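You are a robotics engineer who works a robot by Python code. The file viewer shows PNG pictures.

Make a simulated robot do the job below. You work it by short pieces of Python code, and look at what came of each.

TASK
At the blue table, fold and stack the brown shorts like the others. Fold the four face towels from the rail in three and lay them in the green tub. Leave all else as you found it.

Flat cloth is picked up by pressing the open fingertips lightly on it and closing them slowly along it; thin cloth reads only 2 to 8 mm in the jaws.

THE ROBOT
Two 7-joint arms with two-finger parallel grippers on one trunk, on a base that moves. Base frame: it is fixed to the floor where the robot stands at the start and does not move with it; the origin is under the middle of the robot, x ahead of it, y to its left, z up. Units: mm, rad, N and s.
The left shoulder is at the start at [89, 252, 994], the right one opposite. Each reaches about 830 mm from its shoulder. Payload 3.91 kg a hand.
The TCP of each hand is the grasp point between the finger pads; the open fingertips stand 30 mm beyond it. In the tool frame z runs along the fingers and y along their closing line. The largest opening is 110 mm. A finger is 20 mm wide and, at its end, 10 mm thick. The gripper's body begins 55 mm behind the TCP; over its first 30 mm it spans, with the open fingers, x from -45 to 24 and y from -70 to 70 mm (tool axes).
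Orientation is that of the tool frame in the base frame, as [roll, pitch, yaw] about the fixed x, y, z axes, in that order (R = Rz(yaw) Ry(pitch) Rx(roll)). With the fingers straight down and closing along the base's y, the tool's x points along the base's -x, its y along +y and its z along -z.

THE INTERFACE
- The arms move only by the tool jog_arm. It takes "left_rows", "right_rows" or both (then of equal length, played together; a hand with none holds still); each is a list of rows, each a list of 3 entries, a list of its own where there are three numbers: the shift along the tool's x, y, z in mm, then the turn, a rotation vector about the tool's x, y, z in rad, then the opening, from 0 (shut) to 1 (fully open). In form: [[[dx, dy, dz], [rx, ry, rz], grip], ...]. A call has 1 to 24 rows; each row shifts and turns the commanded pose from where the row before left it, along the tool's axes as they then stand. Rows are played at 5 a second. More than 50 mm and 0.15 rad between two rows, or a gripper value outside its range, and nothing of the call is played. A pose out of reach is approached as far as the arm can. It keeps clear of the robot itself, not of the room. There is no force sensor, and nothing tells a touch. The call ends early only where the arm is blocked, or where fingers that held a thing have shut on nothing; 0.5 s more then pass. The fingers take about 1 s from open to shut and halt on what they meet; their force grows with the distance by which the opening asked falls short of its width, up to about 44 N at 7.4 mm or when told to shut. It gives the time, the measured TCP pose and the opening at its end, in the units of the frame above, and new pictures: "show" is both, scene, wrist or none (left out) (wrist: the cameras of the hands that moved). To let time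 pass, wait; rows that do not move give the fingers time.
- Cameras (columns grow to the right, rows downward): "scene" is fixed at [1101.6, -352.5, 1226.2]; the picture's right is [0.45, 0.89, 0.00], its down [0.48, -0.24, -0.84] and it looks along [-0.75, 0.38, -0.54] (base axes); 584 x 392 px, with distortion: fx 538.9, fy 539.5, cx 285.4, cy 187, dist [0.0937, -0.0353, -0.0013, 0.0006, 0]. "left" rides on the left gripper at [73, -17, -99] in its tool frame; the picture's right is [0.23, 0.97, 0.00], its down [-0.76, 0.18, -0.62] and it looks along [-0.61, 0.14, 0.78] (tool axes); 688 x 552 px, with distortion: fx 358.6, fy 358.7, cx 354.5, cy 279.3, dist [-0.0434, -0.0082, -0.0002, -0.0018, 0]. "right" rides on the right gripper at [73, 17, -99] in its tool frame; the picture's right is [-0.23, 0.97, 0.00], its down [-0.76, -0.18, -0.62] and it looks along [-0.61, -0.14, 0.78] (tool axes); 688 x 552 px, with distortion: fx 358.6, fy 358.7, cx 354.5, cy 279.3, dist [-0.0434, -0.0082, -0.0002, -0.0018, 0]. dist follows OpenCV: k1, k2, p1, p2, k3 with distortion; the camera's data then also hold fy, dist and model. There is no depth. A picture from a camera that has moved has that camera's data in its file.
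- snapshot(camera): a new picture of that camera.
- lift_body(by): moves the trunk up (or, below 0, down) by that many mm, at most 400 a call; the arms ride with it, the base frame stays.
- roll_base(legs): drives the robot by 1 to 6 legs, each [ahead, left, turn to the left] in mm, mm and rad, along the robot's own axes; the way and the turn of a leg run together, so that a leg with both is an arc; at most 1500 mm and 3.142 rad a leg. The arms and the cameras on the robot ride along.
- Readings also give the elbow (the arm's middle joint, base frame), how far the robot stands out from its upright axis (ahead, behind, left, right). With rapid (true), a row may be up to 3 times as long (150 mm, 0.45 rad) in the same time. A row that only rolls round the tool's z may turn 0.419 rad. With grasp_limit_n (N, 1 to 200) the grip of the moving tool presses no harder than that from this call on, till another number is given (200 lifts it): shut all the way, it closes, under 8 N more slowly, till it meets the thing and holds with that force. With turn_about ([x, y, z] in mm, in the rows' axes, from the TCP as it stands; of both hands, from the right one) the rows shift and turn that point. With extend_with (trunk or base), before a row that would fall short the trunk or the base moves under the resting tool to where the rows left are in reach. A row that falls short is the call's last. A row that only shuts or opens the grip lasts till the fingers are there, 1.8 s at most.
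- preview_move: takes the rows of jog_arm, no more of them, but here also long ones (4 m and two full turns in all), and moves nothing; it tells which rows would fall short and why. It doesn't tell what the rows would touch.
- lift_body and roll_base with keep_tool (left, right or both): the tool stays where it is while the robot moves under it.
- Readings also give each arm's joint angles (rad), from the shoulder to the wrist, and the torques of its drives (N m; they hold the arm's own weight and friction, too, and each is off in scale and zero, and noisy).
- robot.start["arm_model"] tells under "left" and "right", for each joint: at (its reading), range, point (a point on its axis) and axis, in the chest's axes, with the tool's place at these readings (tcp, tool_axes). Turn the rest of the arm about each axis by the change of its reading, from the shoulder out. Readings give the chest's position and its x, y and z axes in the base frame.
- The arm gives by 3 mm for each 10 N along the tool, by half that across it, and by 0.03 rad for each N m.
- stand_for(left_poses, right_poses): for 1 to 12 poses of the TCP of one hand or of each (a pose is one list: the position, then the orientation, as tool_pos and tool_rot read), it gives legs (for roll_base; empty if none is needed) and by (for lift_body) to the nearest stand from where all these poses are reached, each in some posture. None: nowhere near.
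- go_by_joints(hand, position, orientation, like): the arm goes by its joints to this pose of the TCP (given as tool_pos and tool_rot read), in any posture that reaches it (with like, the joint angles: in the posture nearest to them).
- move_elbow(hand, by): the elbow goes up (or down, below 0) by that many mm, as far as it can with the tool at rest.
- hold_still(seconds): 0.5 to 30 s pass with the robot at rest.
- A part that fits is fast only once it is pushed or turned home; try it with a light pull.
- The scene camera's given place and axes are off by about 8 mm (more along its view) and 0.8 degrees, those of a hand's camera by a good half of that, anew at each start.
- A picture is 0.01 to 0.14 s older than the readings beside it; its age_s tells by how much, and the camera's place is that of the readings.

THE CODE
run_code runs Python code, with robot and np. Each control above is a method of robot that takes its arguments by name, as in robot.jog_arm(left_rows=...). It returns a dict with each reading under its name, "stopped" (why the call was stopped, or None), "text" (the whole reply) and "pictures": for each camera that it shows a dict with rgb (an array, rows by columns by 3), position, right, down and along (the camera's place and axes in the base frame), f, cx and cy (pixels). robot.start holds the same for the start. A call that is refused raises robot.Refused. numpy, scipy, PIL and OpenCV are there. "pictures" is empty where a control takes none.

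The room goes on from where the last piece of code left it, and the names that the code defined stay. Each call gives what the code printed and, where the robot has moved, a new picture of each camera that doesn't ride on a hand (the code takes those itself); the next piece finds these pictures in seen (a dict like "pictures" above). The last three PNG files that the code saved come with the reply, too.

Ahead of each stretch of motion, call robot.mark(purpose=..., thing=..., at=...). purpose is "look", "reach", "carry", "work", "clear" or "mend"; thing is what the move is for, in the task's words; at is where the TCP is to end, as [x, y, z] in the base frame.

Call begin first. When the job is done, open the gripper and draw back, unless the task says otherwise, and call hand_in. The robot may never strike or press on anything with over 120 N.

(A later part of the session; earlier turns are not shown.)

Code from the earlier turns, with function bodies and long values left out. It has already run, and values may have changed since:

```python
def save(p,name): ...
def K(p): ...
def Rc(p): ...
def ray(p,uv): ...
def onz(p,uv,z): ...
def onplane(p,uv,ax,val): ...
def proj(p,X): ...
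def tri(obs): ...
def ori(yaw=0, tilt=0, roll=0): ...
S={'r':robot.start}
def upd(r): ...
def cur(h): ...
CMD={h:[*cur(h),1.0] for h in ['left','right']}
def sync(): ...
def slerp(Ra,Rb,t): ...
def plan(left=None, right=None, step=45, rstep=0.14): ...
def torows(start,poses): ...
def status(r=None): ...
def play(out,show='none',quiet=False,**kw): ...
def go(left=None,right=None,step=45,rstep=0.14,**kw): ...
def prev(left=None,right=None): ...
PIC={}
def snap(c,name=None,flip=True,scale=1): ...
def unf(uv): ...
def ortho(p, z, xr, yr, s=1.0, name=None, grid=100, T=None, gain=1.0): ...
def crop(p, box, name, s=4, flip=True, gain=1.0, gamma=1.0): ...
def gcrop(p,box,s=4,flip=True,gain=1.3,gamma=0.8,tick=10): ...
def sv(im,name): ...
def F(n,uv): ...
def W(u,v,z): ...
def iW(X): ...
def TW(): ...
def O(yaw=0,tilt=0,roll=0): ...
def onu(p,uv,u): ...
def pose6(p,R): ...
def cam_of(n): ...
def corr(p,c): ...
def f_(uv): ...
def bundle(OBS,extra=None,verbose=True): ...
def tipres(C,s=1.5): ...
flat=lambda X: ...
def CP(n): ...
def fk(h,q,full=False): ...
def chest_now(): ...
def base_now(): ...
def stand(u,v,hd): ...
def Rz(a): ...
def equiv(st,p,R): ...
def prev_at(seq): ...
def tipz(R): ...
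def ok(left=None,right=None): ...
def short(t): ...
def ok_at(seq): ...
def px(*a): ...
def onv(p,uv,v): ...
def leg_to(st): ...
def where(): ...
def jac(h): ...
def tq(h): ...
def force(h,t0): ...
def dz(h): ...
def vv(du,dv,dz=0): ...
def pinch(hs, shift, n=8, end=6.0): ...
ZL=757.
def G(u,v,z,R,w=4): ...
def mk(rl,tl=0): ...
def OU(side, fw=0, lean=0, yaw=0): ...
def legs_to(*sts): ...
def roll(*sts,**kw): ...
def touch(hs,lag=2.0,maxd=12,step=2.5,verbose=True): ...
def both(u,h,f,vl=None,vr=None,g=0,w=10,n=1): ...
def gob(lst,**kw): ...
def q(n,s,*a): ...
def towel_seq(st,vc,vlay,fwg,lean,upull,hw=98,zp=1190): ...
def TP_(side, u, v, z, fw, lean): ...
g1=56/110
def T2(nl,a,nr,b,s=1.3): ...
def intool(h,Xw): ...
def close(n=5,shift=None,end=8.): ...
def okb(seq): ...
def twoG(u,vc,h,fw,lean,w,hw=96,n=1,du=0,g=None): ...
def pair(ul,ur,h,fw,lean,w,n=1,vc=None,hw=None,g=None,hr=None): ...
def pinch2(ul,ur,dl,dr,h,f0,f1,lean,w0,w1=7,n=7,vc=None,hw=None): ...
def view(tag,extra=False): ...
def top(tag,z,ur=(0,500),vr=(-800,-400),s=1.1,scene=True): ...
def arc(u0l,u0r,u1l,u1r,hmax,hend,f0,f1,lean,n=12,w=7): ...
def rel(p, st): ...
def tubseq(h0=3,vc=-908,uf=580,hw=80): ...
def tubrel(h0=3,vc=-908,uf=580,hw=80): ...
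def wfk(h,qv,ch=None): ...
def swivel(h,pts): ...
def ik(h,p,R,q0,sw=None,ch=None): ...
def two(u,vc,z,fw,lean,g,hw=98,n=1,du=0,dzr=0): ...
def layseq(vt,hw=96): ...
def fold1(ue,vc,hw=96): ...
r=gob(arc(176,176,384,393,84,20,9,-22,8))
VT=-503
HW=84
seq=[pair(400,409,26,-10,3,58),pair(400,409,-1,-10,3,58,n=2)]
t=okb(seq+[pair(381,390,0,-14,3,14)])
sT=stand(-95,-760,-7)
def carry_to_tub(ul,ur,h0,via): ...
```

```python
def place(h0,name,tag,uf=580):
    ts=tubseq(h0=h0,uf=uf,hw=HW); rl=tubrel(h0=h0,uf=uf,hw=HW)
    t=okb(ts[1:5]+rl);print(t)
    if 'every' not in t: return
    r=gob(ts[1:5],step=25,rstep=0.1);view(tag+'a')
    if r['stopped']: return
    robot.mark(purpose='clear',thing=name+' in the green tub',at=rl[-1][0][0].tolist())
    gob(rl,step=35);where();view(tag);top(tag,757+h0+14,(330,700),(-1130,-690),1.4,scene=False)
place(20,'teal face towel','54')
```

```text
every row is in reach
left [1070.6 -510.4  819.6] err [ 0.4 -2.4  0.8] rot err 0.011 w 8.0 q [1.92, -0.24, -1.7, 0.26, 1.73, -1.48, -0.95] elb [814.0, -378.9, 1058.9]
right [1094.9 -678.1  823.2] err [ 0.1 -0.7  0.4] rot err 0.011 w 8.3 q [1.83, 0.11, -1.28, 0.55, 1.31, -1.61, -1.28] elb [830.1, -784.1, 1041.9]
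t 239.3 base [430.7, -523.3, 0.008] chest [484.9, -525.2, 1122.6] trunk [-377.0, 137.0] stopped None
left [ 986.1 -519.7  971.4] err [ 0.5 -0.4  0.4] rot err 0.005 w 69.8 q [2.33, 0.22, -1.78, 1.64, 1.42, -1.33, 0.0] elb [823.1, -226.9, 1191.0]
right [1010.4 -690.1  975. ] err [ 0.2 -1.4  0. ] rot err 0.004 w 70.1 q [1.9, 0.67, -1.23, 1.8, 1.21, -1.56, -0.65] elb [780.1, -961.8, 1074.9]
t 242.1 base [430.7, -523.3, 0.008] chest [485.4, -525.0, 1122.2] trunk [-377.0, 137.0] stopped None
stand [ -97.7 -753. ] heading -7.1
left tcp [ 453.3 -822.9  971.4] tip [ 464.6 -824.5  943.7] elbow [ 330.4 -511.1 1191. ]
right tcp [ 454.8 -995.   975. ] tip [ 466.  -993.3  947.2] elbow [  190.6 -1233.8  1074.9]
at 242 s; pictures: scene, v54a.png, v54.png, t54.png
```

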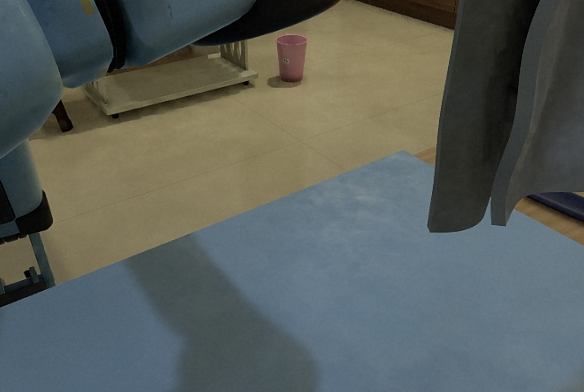

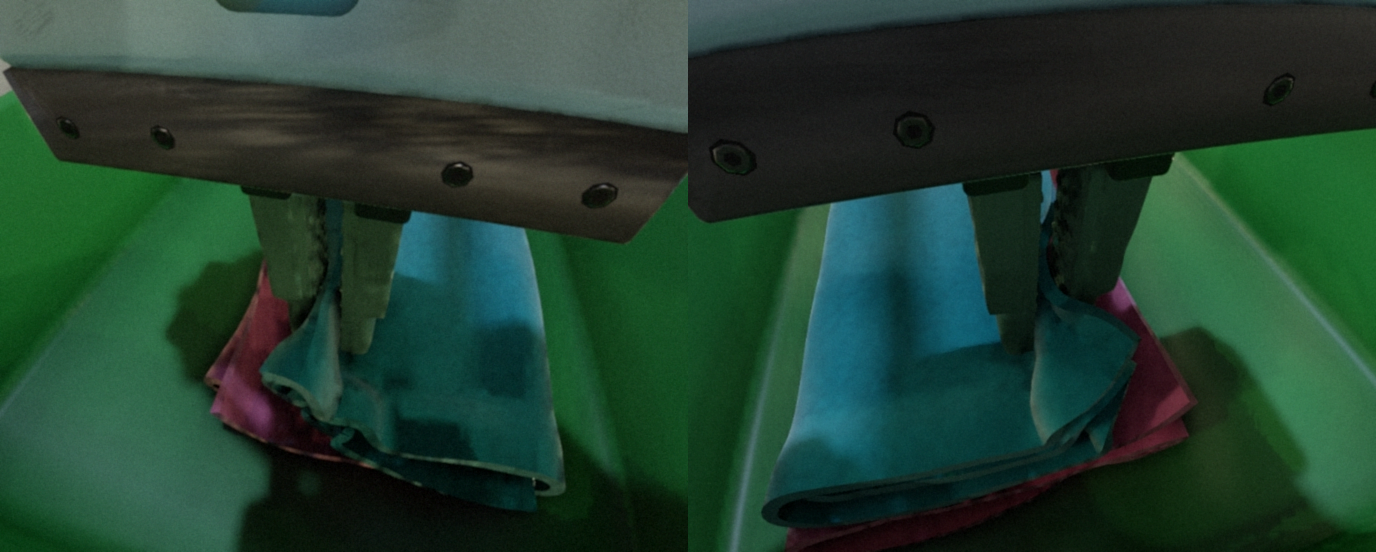

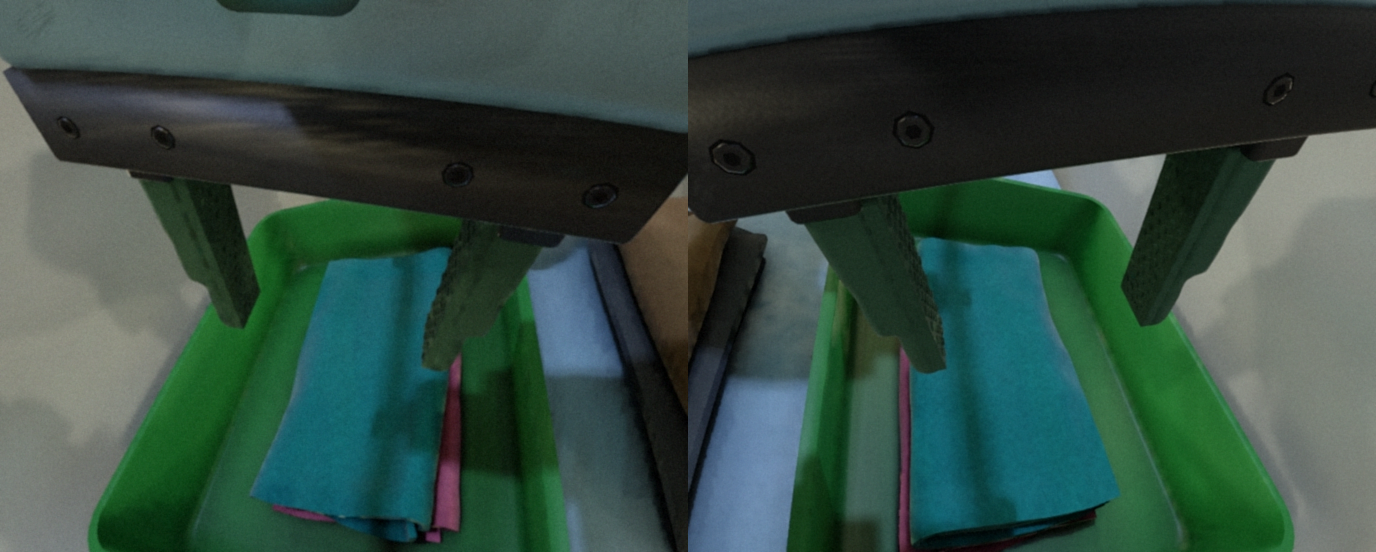

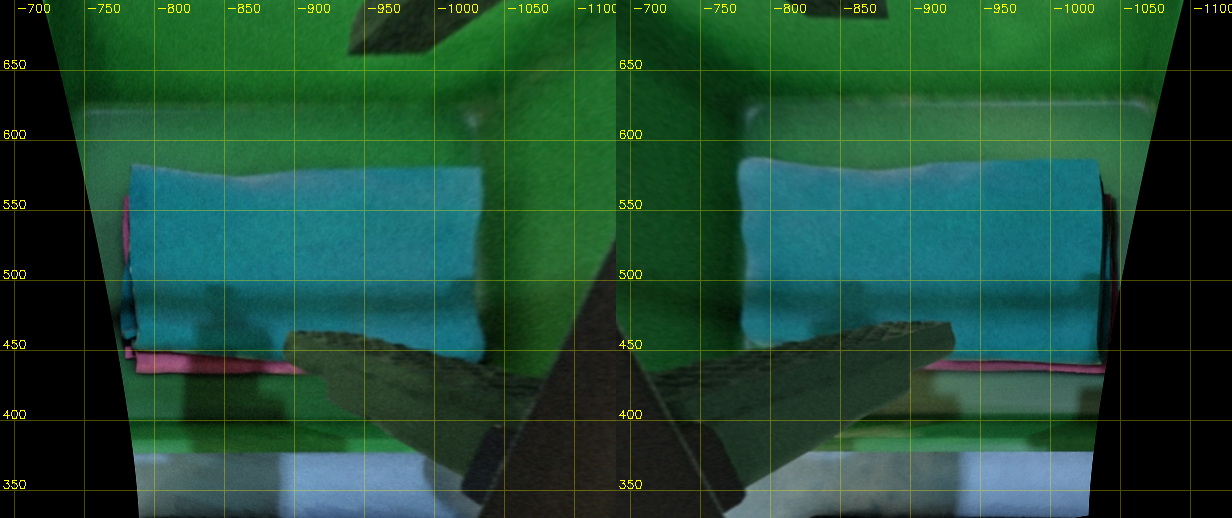

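```python
def approach(vt,zh,tag):
    pre=[two(275,vt-20,985,62,5,0.6,hw=92),two(335,vt,1010,116,8,g1,hw=96),two(428,vt,zh-62,135,25,g1)]
    t=okb(pre+[two(503,vt,zh+17,140,25,g1,hw=90)]);print(t)
    if 'every' not in t: return False
    r=gob(pre[:2],quiet=True);print('elbows',iW(S['r']['left_elbow']),iW(S['r']['right_elbow']))
    if r['stopped'] or min(S['r']['left_elbow'][2],S['r']['right_elbow'][2])<880: where();return False
    r=gob(pre[2:]);where();view(tag);return not r['stopped']
vt=-421
robot.mark(purpose='reach',thing='cream face towel',at=TP_('left',503,vt+90,1127,140,25)[0].tolist())
r=roll(stand(-115,-640,-4),stand(-292,vt,0))
view('55')
if not r['stopped']: approach(vt,1112,'56')
```

```text
stand [-285.5 -419.9] heading -0.4
left tcp [ 268.2 -417.2  970.6] tip [ 279.5 -417.4  942.8] elbow [ 107.6 -123.2 1190.9]
right tcp [ 291.3 -587.2  974.6] tip [ 302.2 -584.1  946.8] elbow [  59.4 -856.3 1075.2]
t 245.9 stopped None 69.8 70.1
every row is in reach
elbows [  94.2  -42.7 1089.1] [  44.3 -833.1  982. ]
left [ 873.8  -17.1 1031.2] err [-0.4  0.4  0.4] rot err 0.006 w 55.7 q [2.03, 0.41, -2.17, 1.3, -1.22, -1.34, 0.94] elb [534.0, 194.1, 1080.9]
right [ 903.1 -236.  1030.9] err [-0.4  0.9  0.1] rot err 0.007 w 57.0 q [1.78, 0.51, -1.73, 1.3, -1.53, -1.08, 0.9] elb [608.0, -553.0, 1020.0]
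t 250.5 base [200.3, -217.7, 0.126] chest [252.1, -209.1, 1122.3] trunk [-377.0, 137.0] stopped None
stand [-285.7 -419.6] heading -0.4
left tcp [ 408.4 -309.8 1031.2] tip [ 427.5 -322.5 1050.6] elbow [  99.5  -55.6 1080.9]
right tcp [ 408.5 -530.7 1030.9] tip [ 427.6 -517.8 1050.1] elbow [  74.1 -805.9 1020. ]
at 250 s; pictures: scene, v55.png, v56.png
```

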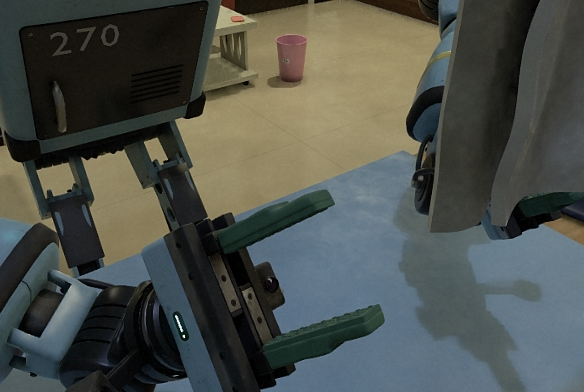

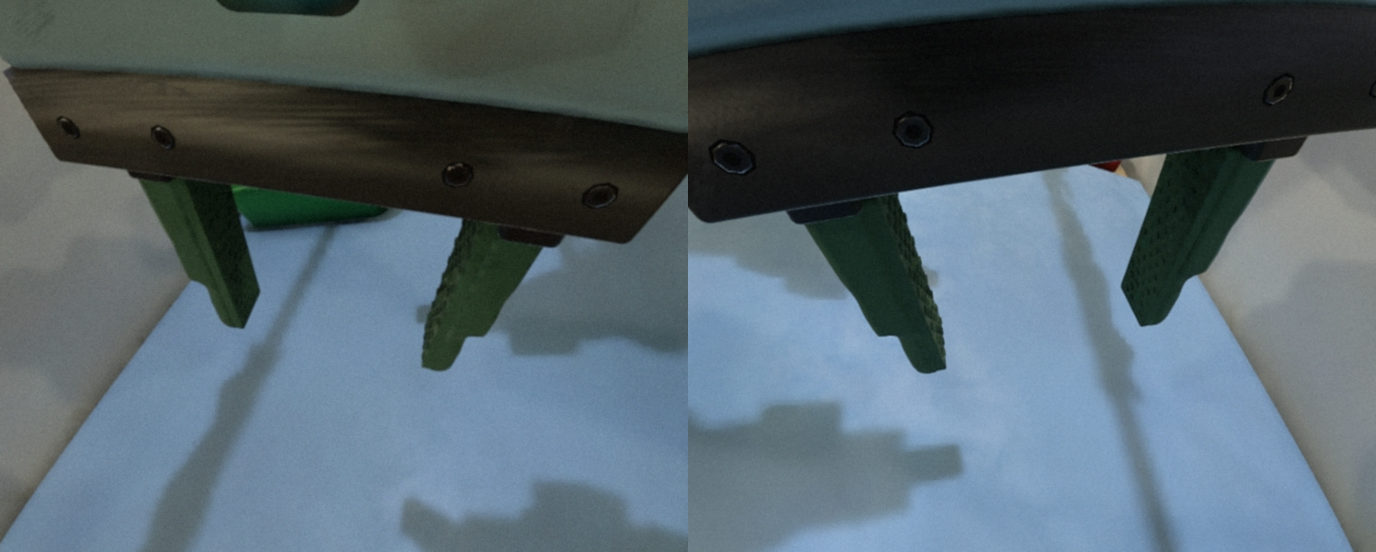

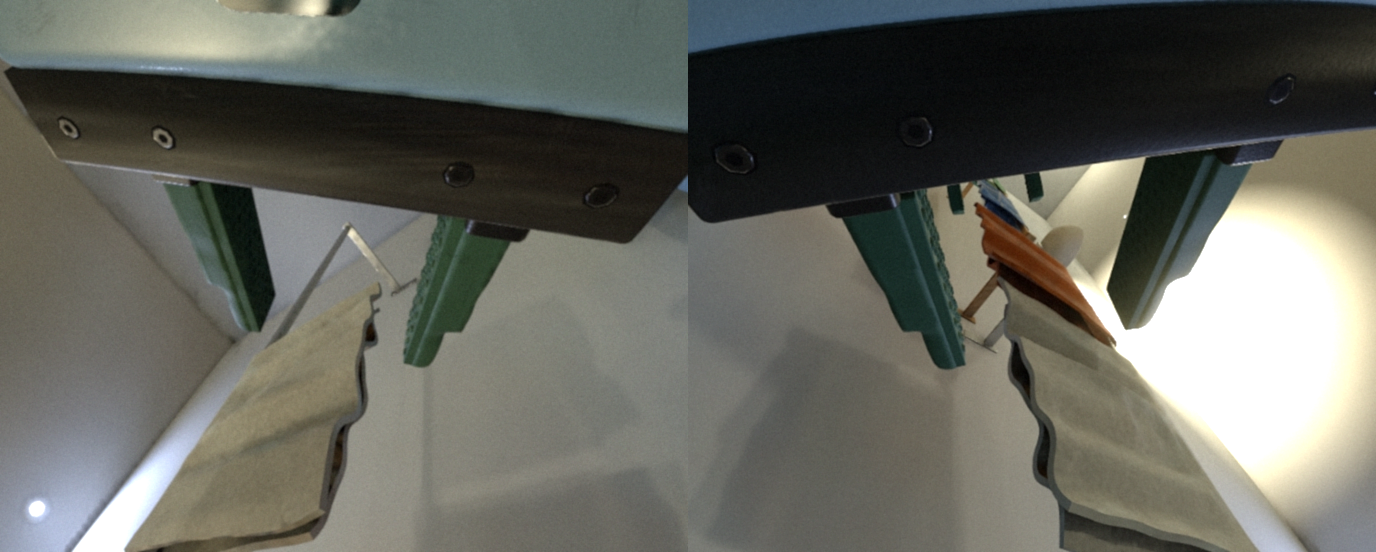

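```python
a=gcrop(PIC['L56'],(240,270,420,552),3.4,gain=1.5);b=gcrop(PIC['R56'],(290,270,470,552),3.4,gain=1.5);sv(np.hstack([a,b]),'c1')
print('left corner',T2('L56',(322,512),'R56',(311,279),1))
print('right corner',T2('L56',(377,284),'R56',(380,506),1))
print('right w scene',iW(tri([(CP('R56'),q('',1,(380,506))[0]),(CP('S56'),(430,232))])[0]))
for z in (1108,1116):
    print('L',iW(onz(CP('L56'),q('',1,(322,512),(328,470),(340,428),(360,410),(362,360),(377,284)),z)).round().tolist())
    print('R',iW(onz(CP('R56'),q('',1,(380,506),(365,480),(364,440),(345,395),(333,345),(311,279)),z)).round().tolist())
print('scene front, back',onv(CP('S56'),[(430,232),(495,225)],-540))
```

```text
left corner (array([ 493.4, -303.1, 1114.9]), [array([11.6,  4.3]), array([ 5.6, -1.3])])
right corner (array([ 492.4, -535.7, 1108.8]), [array([5. , 1.6]), array([11.8, -3.5])])
right w scene [ 484.7 -539.  1107.5]
L [[495.0, -300.0, 1108.0], [492.0, -321.0, 1108.0], [494.0, -349.0, 1108.0], [507.0, -374.0, 1108.0], [500.0, -417.0, 1108.0], [499.0, -542.0, 1108.0]]
R [[485.0, -539.0, 1108.0], [489.0, -524.0, 1108.0], [482.0, -507.0, 1108.0], [485.0, -473.0, 1108.0], [481.0, -429.0, 1108.0], [481.0, -328.0, 1108.0]]
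L [[502.0, -306.0, 1116.0], [500.0, -328.0, 1116.0], [501.0, -358.0, 1116.0], [515.0, -385.0, 1116.0], [508.0, -431.0, 1116.0], [507.0, -564.0, 1116.0]]
R [[491.0, -533.0, 1116.0], [495.0, -518.0, 1116.0], [488.0, -499.0, 1116.0], [491.0, -464.0, 1116.0], [487.0, -417.0, 1116.0], [487.0, -310.0, 1116.0]]
scene front, back [[ 485.5 -540.  1108.3]
 [ 509.1 -540.  1125.9]]
at 250 s; pictures: c1.png
```

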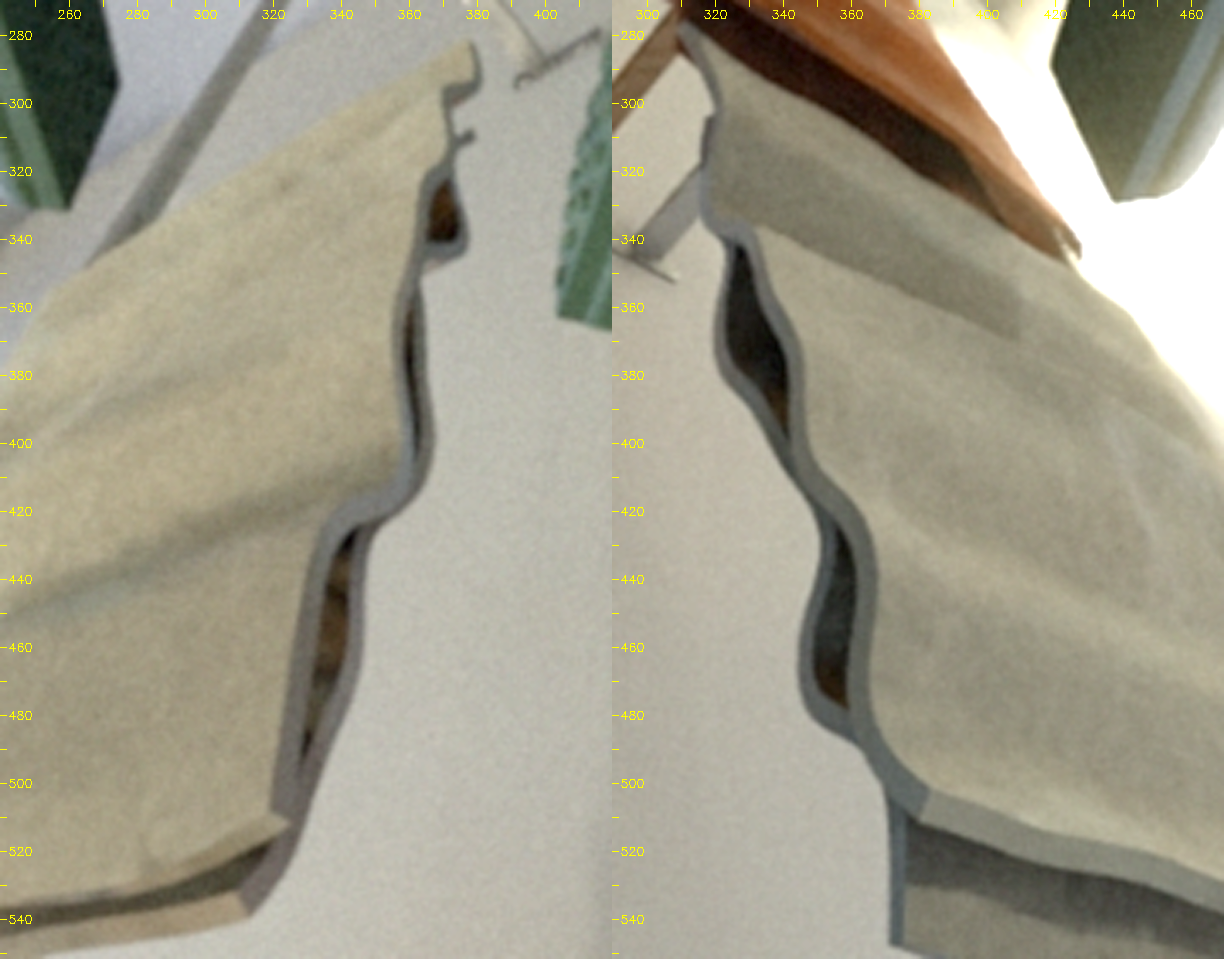

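```python
vt=-420
seq=[two(470,vt,1087,140,25,g1,hw=91,du=-4),two(501,vt,1122,140,25,g1,hw=91,du=-6)]
t=okb(seq);print(t)
if 'every' in t:
    r=gob(seq,step=28);where();view('57')
    a=gcrop(PIC['L57'],(220,250,430,470),3,gain=1.5);b=gcrop(PIC['R57'],(240,250,450,470),3,gain=1.5);sv(np.hstack([a,b]),'c1')
```

```text
every row is in reach
left [ 949.4  -13.2 1102.5] err [0.3 0.4 1.3] rot err 0.005 w 55.7 q [2.04, 0.23, -2.12, 0.83, -1.28, -1.2, 1.2] elb [556.9, 137.0, 1087.1]
right [ 970.6 -219.7 1100.8] err [ 0.   0.2 -0.4] rot err 0.004 w 57.0 q [1.89, 0.31, -1.71, 0.88, -1.62, -1.03, 1.15] elb [629.2, -486.9, 1049.0]
t 252.6 base [200.2, -217.7, 0.126] chest [252.1, -209.2, 1122.3] trunk [-377.0, 137.0] stopped None
stand [-285.8 -419.6] heading -0.4
left tcp [ 483.9 -316.  1102.5] tip [ 501.2 -328.7 1123.4] elbow [ 114.7 -115.2 1087.1]
right tcp [ 477.6 -523.5 1100.8] tip [ 495.1 -510.7 1121.6] elbow [ 103.8 -743.2 1049. ]
at 253 s; pictures: scene, v57.png, c1.png
```

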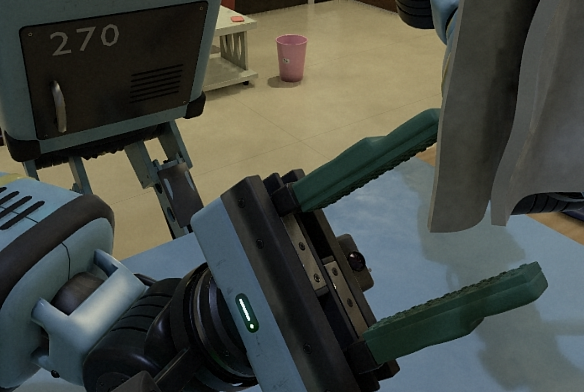

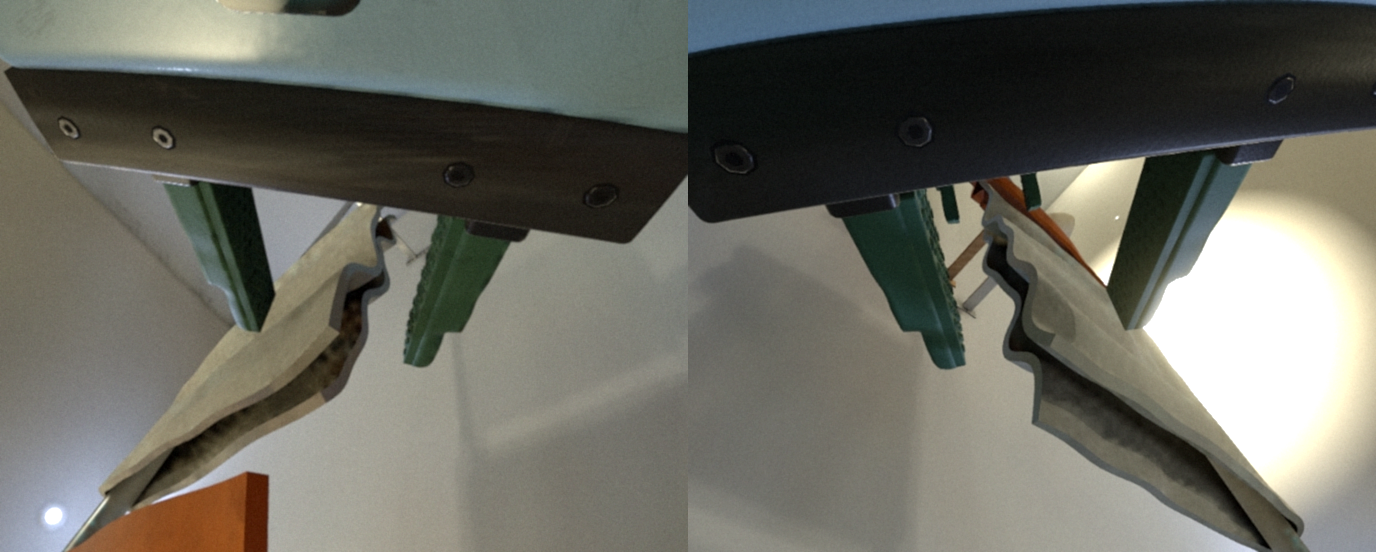

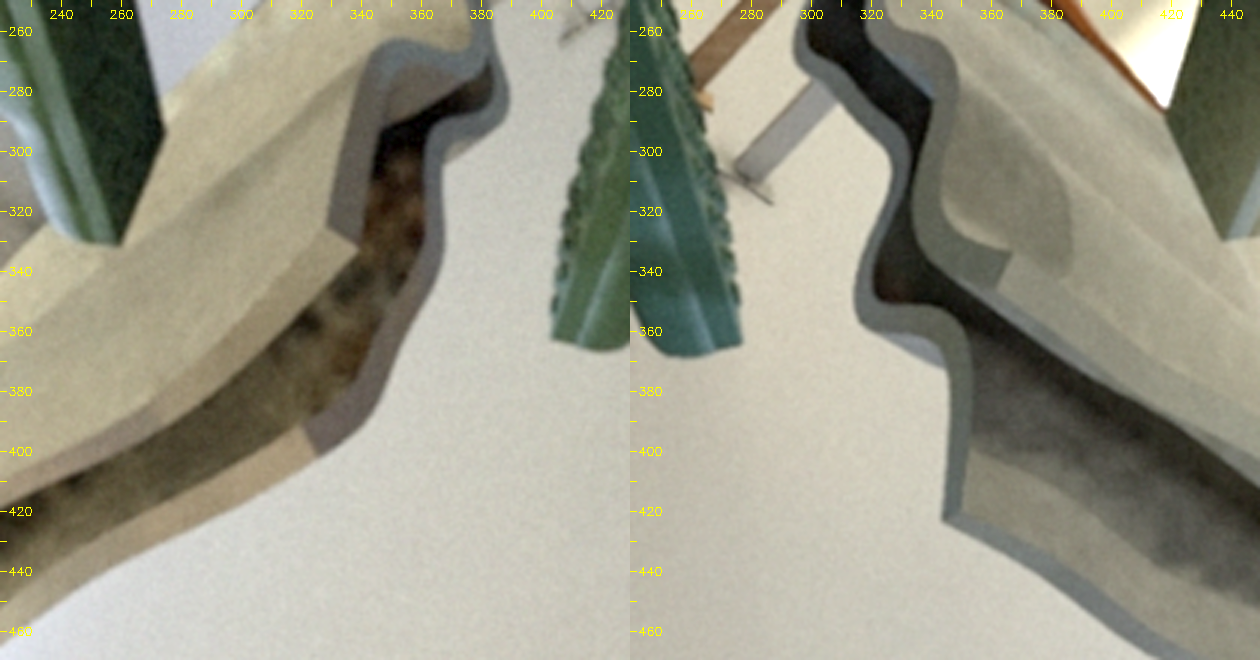

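```python
for nm,h,a,b in [('L front','left',(322,511),(334,329)),('L back','left',(311,536),(323,397)),('R front','right',(382,507),(364,340)),('R back','right',(373,547),(346,422))]:
    c=h[0].upper(); X,e=T2(c+'56',a,c+'57',b,1); print(nm,X,intool(h,X),e)
for h,c,z,pts_ in [('left','L',1128,[(323,397),(343,380),(355,350),(364,330),(364,300),(385,285)]),('right','R',1131,[(346,422),(349,390),(348,358),(322,355),(320,330),(329,300)])]:
    Xs=iW(onz(CP(c+'57'),q('',1,*pts_),z)); print(h,'back hem',[intool(h,x).round().tolist() for x in Xs])
```

```text
L front [ 491.4 -298.1 1105. ] [19.  -4.1 -1.4] [array([ 1.2, -0. ]), array([-1.7,  0.2])]
L back [ 511.  -302.3 1130.5] [28.9 -2.8 29.3] [array([ 1.2, -0.1]), array([-1.7,  0.3])]
R front [ 489.1 -535.7 1112.3] [18.   1.4  9.5] [array([3.2, 0.2]), array([-4.9, -0.4])]
R back [ 515.8 -535.9 1131.2] [31.7  9.6 38. ] [array([2.7, 0.1]), array([-4. , -0.2])]
left back hem [[31.0, -3.0, 25.0], [19.0, -7.0, 35.0], [1.0, -9.0, 45.0], [-15.0, -11.0, 54.0], [-37.0, -8.0, 61.0], [-67.0, -18.0, 84.0]]
right back hem [[31.0, 11.0, 39.0], [20.0, 7.0, 41.0], [7.0, 4.0, 44.0], [-2.0, 12.0, 56.0], [-17.0, 10.0, 61.0], [-32.0, 3.0, 61.0]]
at 253 s; pictures: none, as the robot has not moved
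```

```python
def close2(dl,dr,n=5,end=8.):
    out={}
    for h,d in [('left',dl),('right',dr)]:
        p,R,g=CMD[h]; w0=g*110; s=vv(0.643*d,0,0.766*d)
        out[h]=[(p+s*k/n,R,(w0+(end-w0)*k/n)/110) for k in range(1,n+1)]+[(p+s,R,0.)]*2
    return play(out)
close2(0,5);view('58')
```

```text
left [ 949.3  -13.5 1101.6] err [0.2 0.1 0.4] rot err 0.006 w 2.9 q [2.04, 0.23, -2.12, 0.83, -1.28, -1.2, 1.2] elb [556.0, 137.0, 1086.2]
right [ 973.4 -219.  1104.9] err [-0.4  0.5 -0.1] rot err 0.005 w 2.6 q [1.9, 0.3, -1.71, 0.87, -1.62, -1.02, 1.16] elb [629.0, -485.0, 1050.9]
t 260.2 base [200.2, -217.7, 0.126] chest [252.1, -209.1, 1122.3] trunk [-377.0, 137.0] stopped None
at 260 s; pictures: scene, v58.png
```

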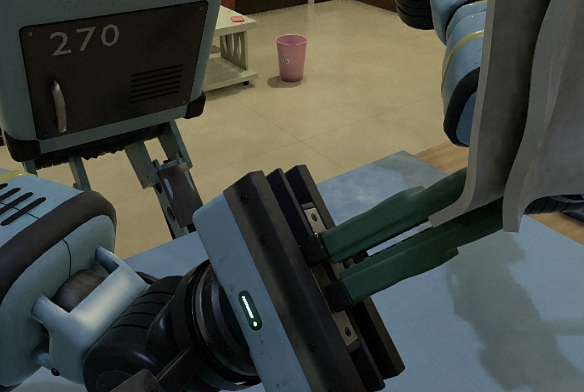

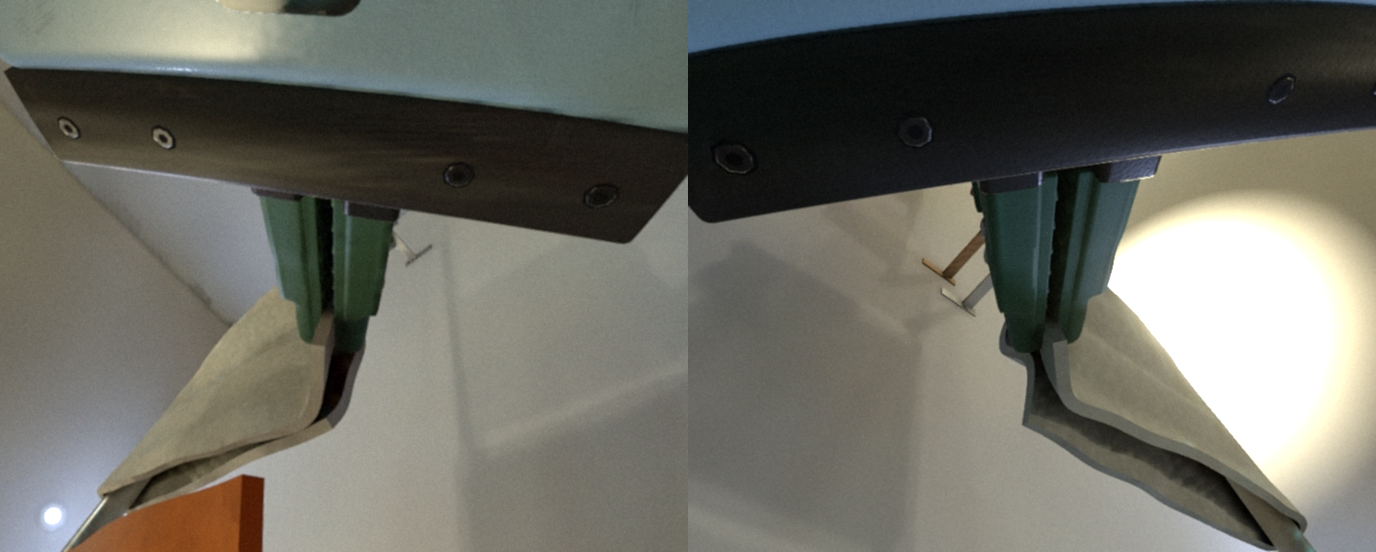

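```python
robot.mark(purpose='carry',thing='cream face towel',at=TP_('left',160,vt+96,1205,60,25)[0].tolist())
seq=[two(410,vt,1145,122,25,0,hw=95),two(295,vt,1188,95,25,0,hw=96),two(165,vt,1205,60,25,0,hw=96)]
def layseq(vt,hw=96,d=0):
    T_=lambda u,z,f,n=1:two(u+d,vt,z,f,25,0,hw=hw,n=n,dzr=4)
    return [T_(132,1188,45,3),T_(135,1172,40,2),T_(190,1138,33),T_(300,1030,26),T_(455,880,36)]
t=okb(seq+layseq(vt,d=14));print(t)
if 'every' in t:
    r=gob(seq,step=33,rstep=0.12);where();view('59')
```

```text
every row is in reach
left [ 609.4  -53.7 1218.8] err [0.  0.2 0.2] rot err 0.007 w 2.9 q [2.74, 0.89, -1.49, 2.4, 1.29, -1.16, -0.08] elb [383.9, 304.9, 1259.0]
right [ 637.2 -268.6 1217.9] err [-0.9  0.7 -0.7] rot err 0.007 w 2.6 q [2.66, 0.89, -1.4, 2.4, 1.28, -1.21, -0.12] elb [521.9, -669.9, 1244.8]
t 263.5 base [200.2, -217.7, 0.126] chest [251.9, -209.2, 1122.5] trunk [-377.0, 137.0] stopped None
stand [-285.8 -419.6] heading -0.4
left tcp [ 141.5 -311.1 1218.8] tip [ 165.1 -323.9 1205.4] elbow [ -34.6   74.1 1259. ]
right tcp [ 140.6 -527.8 1217.9] tip [ 164.2 -515.1 1204.4] elbow [ -26.7 -910.4 1244.8]
at 265 s; pictures: scene, v59.png
```

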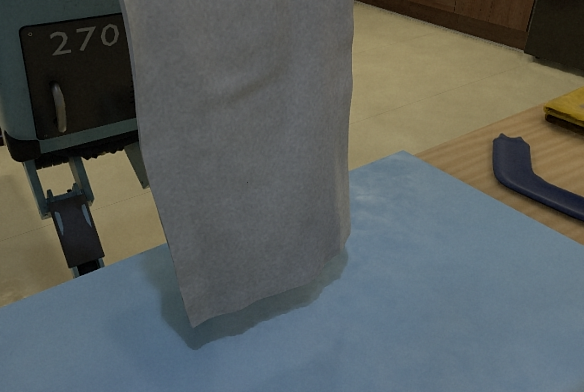

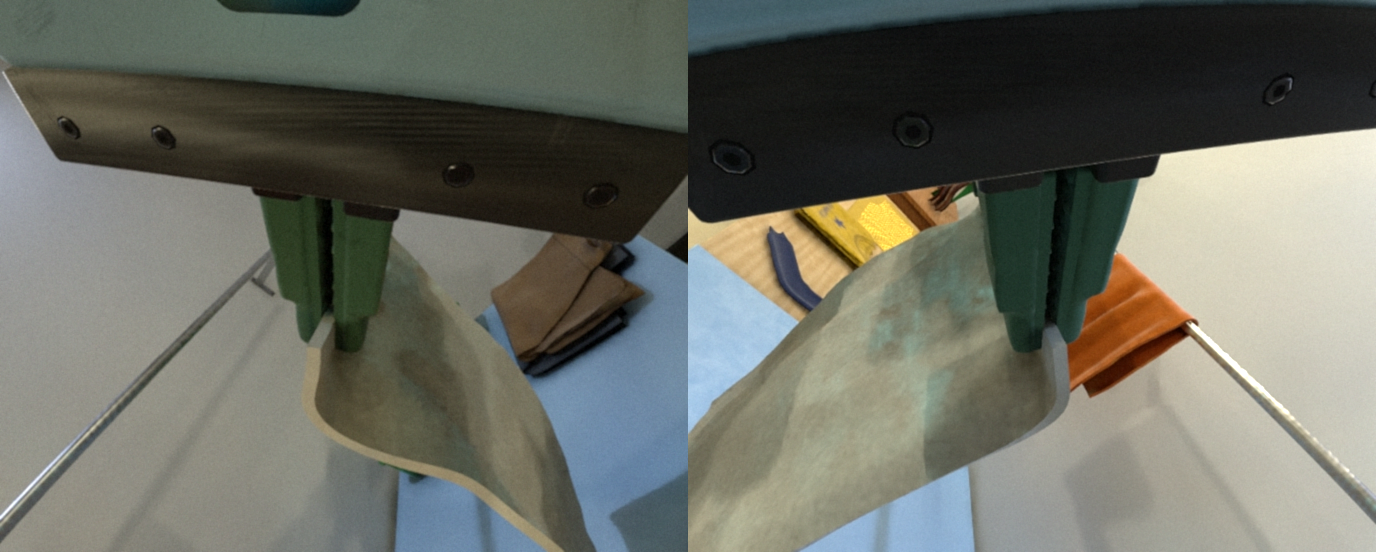

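```python
VT=-420
robot.mark(purpose='work',thing='cream face towel',at=TP_('left',335,VT+96,780,32,25)[0].tolist())
gob(layseq(VT,d=14),step=28,rstep=0.12);where();view('60');top('60',761,(50,520),(-620,-220))
sv(gcrop(PIC['S60'],(100,200,500,392),3,flip=False,gain=1.6),'c1')
```

```text
left [917.1 -13.5 902.6] err [-1.1 -0.8  0.6] rot err 0.005 w 2.9 q [1.94, 0.42, -1.57, 1.12, 1.46, -0.73, -1.01] elb [533.1, 192.3, 1072.8]
right [ 945.7 -227.9  905.1] err [-1.3  0.2 -0.9] rot err 0.003 w 2.6 q [1.94, 0.42, -1.54, 1.11, 1.45, -0.74, -1.02] elb [626.0, -524.0, 1071.0]
t 270.0 base [200.2, -217.8, 0.126] chest [251.6, -209.1, 1123.1] trunk [-377.0, 137.0] stopped None
stand [-285.8 -419.7] heading -0.4
left tcp [ 451.8 -312.   902.6] tip [ 467.7 -324.8  880.6] elbow [  98.4  -57.2 1072.8]
right tcp [ 451.8 -528.3  905.1] tip [ 467.8 -515.6  883.1] elbow [  95.7 -779.5 1071. ]
at 270 s; pictures: scene, v60.png, t60.png, c1.png
```

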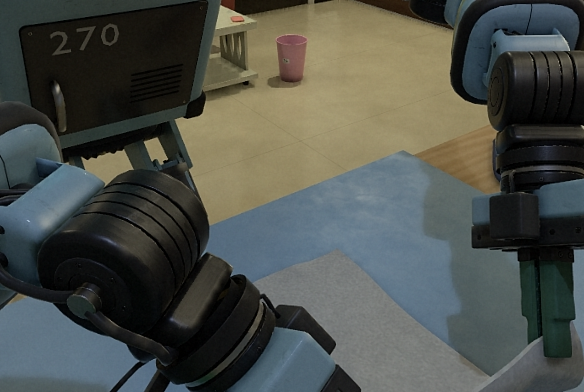

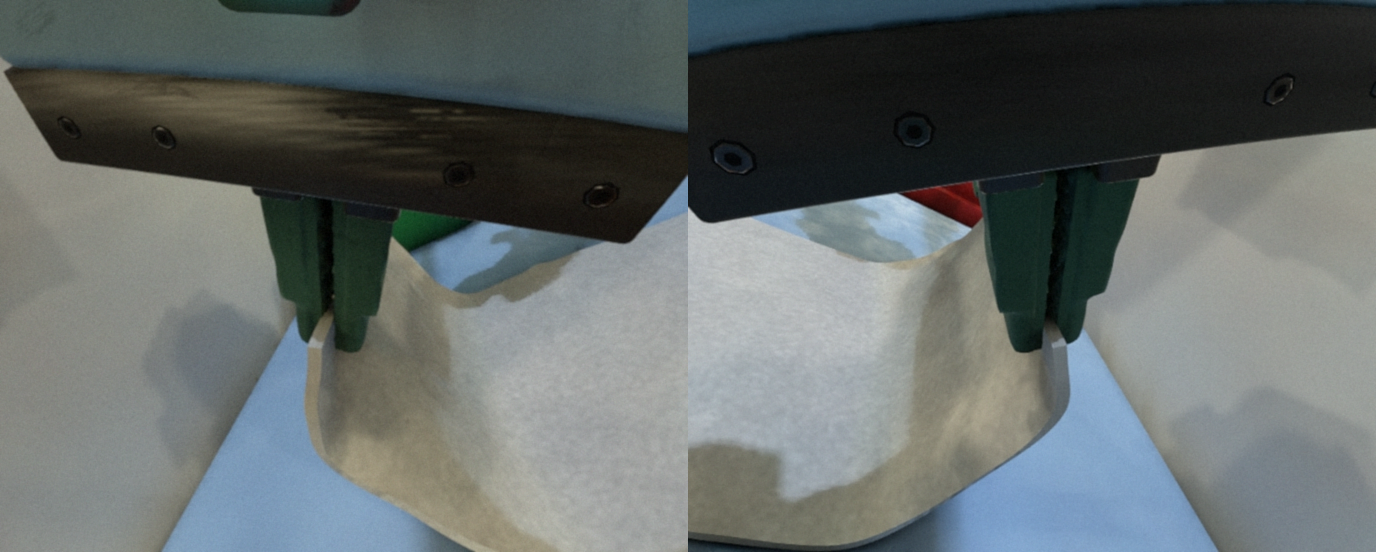

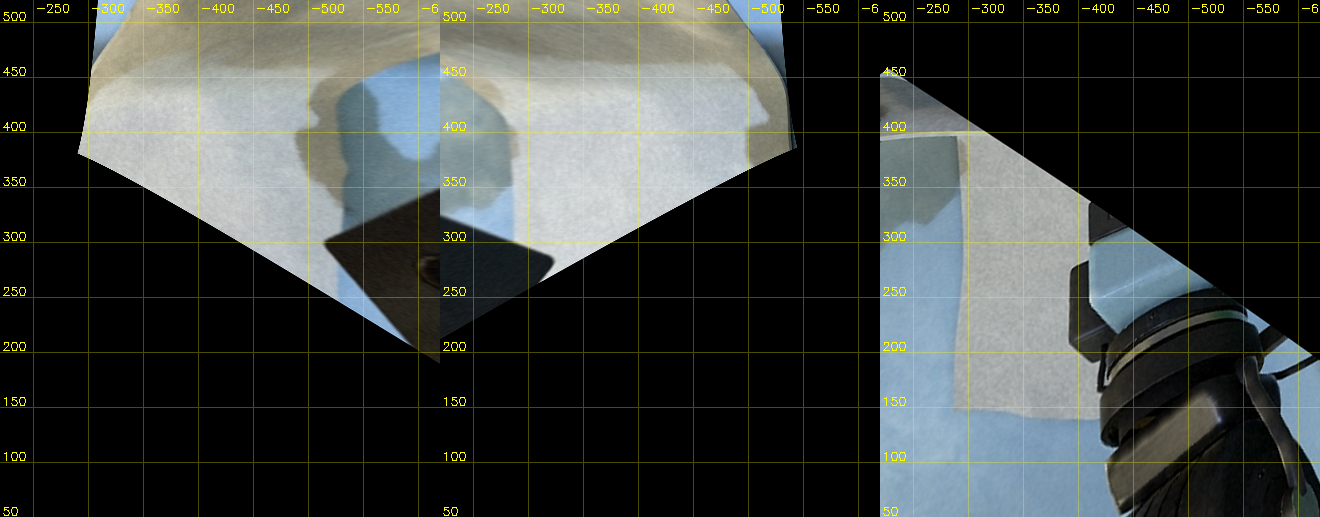

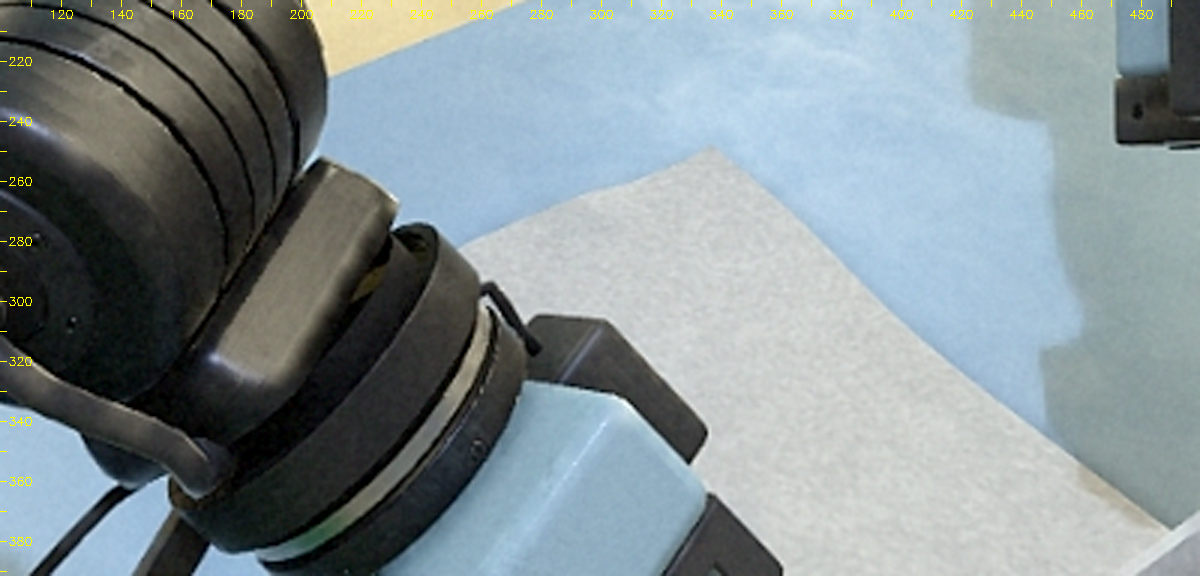

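```python
VT=-414
f,rel_=fold1(335,VT);t=okb(f+rel_);print(t)
if 'every' in t:
    r=gob(f,step=25,quiet=True)
    if not r['stopped']:
        robot.mark(purpose='reach',thing='free end of the cream face towel',at=G(170,VT+104,ZL,OU('left',5,8))[0].tolist())
        gob(rel_,step=35)
        b,a=base_now();roll((b+vv(108,0),a),keep_tool='both')
        view('61');top('61',763,(50,500),(-620,-220))
```

```text
every row is in reach
left [677.5 -45.5 902.5] err [-0.9  0.6  0.5] rot err 0.005 w 60.5 q [2.12, 0.63, -1.7, 1.9, 1.52, -1.26, -0.29] elb [499.1, 250.0, 1121.1]
right [ 704.1 -246.5  906. ] err [-1.1  0.3  0. ] rot err 0.004 w 60.2 q [2.11, 0.6, -1.67, 1.88, 1.52, -1.29, -0.29] elb [612.9, -578.9, 1118.0]
t 274.5 base [200.2, -217.8, 0.126] chest [252.4, -209.1, 1121.2] trunk [-377.0, 137.0] stopped None
stand [-176.8 -416.3] heading -0.4
left tcp [ 211.8 -313.2  902.1] tip [ 215.  -318.5  872.7] elbow [ 166.8   26.2 1122. ]
right tcp [ 211.4 -516.   905.7] tip [ 214.4 -510.9  876.3] elbow [ 170.3 -856.  1119. ]
t 277.4 stopped None 60.5 60.2
at 277 s; pictures: scene, v61.png, t61.png
```

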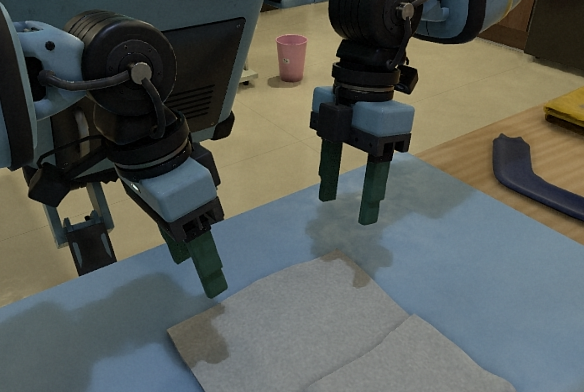

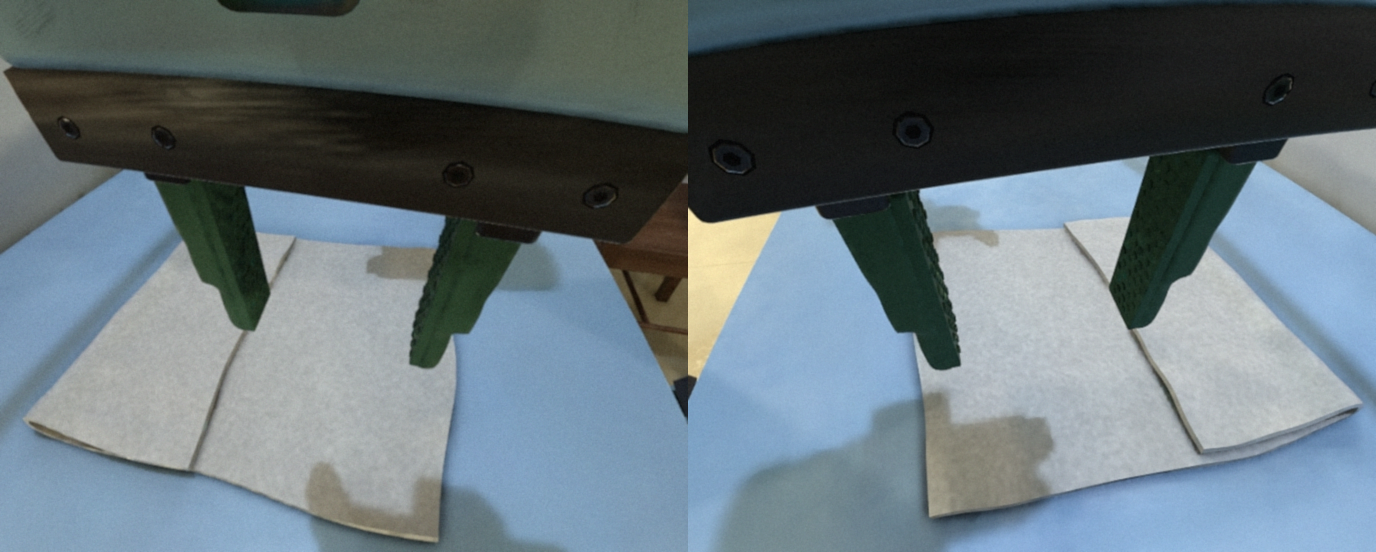

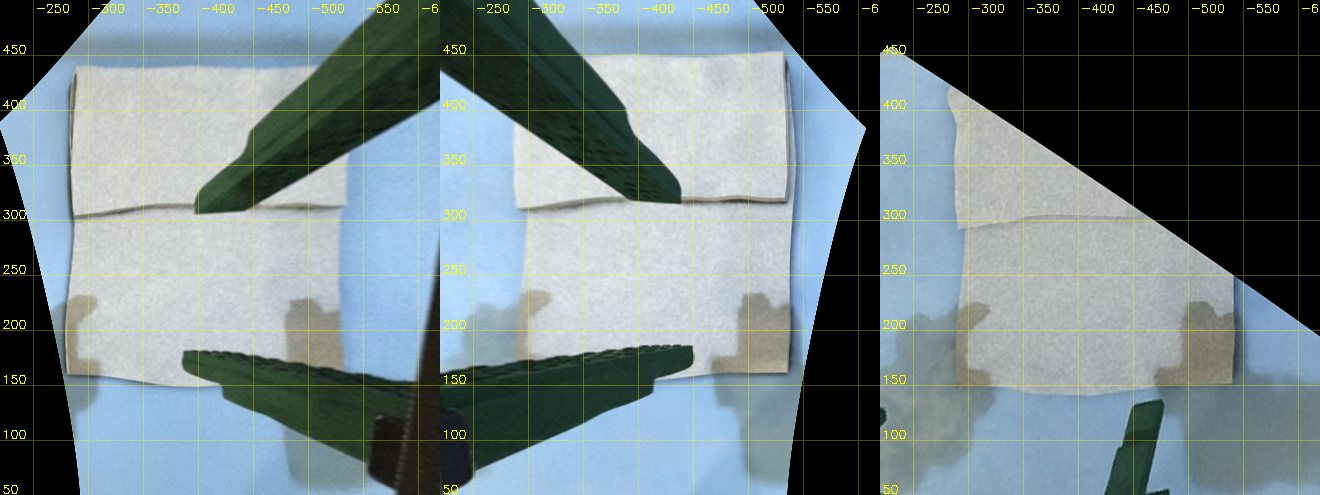

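```python
def fold2(pl,pr,el,er,name,tag,vr):
    seq=[pair(pl,pr,25,5,8,42),pair(pl,pr,-1,5,8,42,n=2)]
    A=arc(pl+14,pr+14,el,er,84,20,9,-22,8)
    R_=[pair(el+14,er+14,19,-20,8,34,n=2),pair(el+38,er+38,24,-12,8,40),pair(el+18,er+18,70,0,5,56,hw=92)]
    t=okb(seq+A+R_[:2]);print(t)
    if 'every' not in t: return False
    r=gob(seq,quiet=True)
    if r['stopped']: return False
    touch(['left','right'],lag=1.3,step=2)
    r=pinch2(pl,pr,14,14,-1.5,5,9,8,42);view(tag+'a')
    if r['stopped'] or min(r['left_width'],r['right_width'])<2.3: return False
    robot.mark(purpose='work',thing=name,at=A[-1][0][0].tolist())
    r=gob(A);view(tag+'b')
    if r['stopped'] or min(r['left_width'],r['right_width'])<1.8: return False
    robot.mark(purpose='reach',thing='folded '+name,at=G(el+16,VT+84,ZL,OU('left',-10,3))[0].tolist())
    gob(R_,step=30);where();view(tag);top(tag,772,(150,550),vr,1.3,scene=False);return True
VT=-408;HW=105
fold2(174,177,396,404,'cream face towel','62',(-620,-220))
```

```text
every row is in reach
{'left': (0, 1.6), 'right': (0, 2.8)}
left [648.9 -36.5 790.4] err [-0.4 -0.5  2.5] rot err 0.007 w 8.6 q [1.89, 0.7, -1.9, 2.31, 0.97, -1.23, 0.15] elb [584.2, 282.9, 1057.0]
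right [ 678.7 -251.9  795.5] err [-2.4  0.1  3.6] rot err 0.006 w 8.0 q [1.89, 0.62, -1.87, 2.28, 1.01, -1.25, 0.18] elb [710.0, -577.0, 1053.0]
t 285.7 base [307.9, -200.0, 0.125] chest [358.5, -195.3, 1124.1] trunk [-378.0, 137.0] stopped None
left [870.6  -6.3 810.1] err [-0.5  0.1  0.3] rot err 0.004 w 4.8 q [1.91, 0.24, -1.7, 0.86, 1.89, -1.57, -0.94] elb [661.1, 148.1, 1054.9]
right [ 907.7 -221.8  814.5] err [-0.2 -0.1  0.7] rot err 0.006 w 4.2 q [1.89, 0.14, -1.64, 0.73, 1.85, -1.61, -0.98] elb [737.0, -417.0, 1051.1]
t 288.7 base [307.9, -200.0, 0.125] chest [359.5, -195.0, 1123.2] trunk [-378.0, 137.0] stopped None
left [879.8 -19.1 857.8] err [-0.   0.8  0. ] rot err 0.007 w 55.7 q [2.06, 0.39, -1.76, 1.33, 1.66, -1.31, -0.63] elb [647.9, 196.1, 1104.1]
right [ 912.8 -206.3  862.7] err [0.  0.1 0.9] rot err 0.005 w 56.0 q [2.05, 0.31, -1.73, 1.25, 1.65, -1.34, -0.64] elb [742.0, -473.9, 1101.2]
t 290.2 base [307.9, -200.0, 0.125] chest [359.7, -195.1, 1123.8] trunk [-378.0, 137.0] stopped None
stand [-176.7 -416.3] heading -0.4
left tcp [ 414.1 -312.6  857.8] tip [ 414.1 -315.3  827.9] elbow [ 212.7  -68.6 1104.1]
right tcp [ 422.  -502.5  862.7] tip [ 422.1 -499.9  832.8] elbow [ 217.4 -745.2 1101.2]
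at 290 s; pictures: scene, v62b.png, v62.png, t62.png
```

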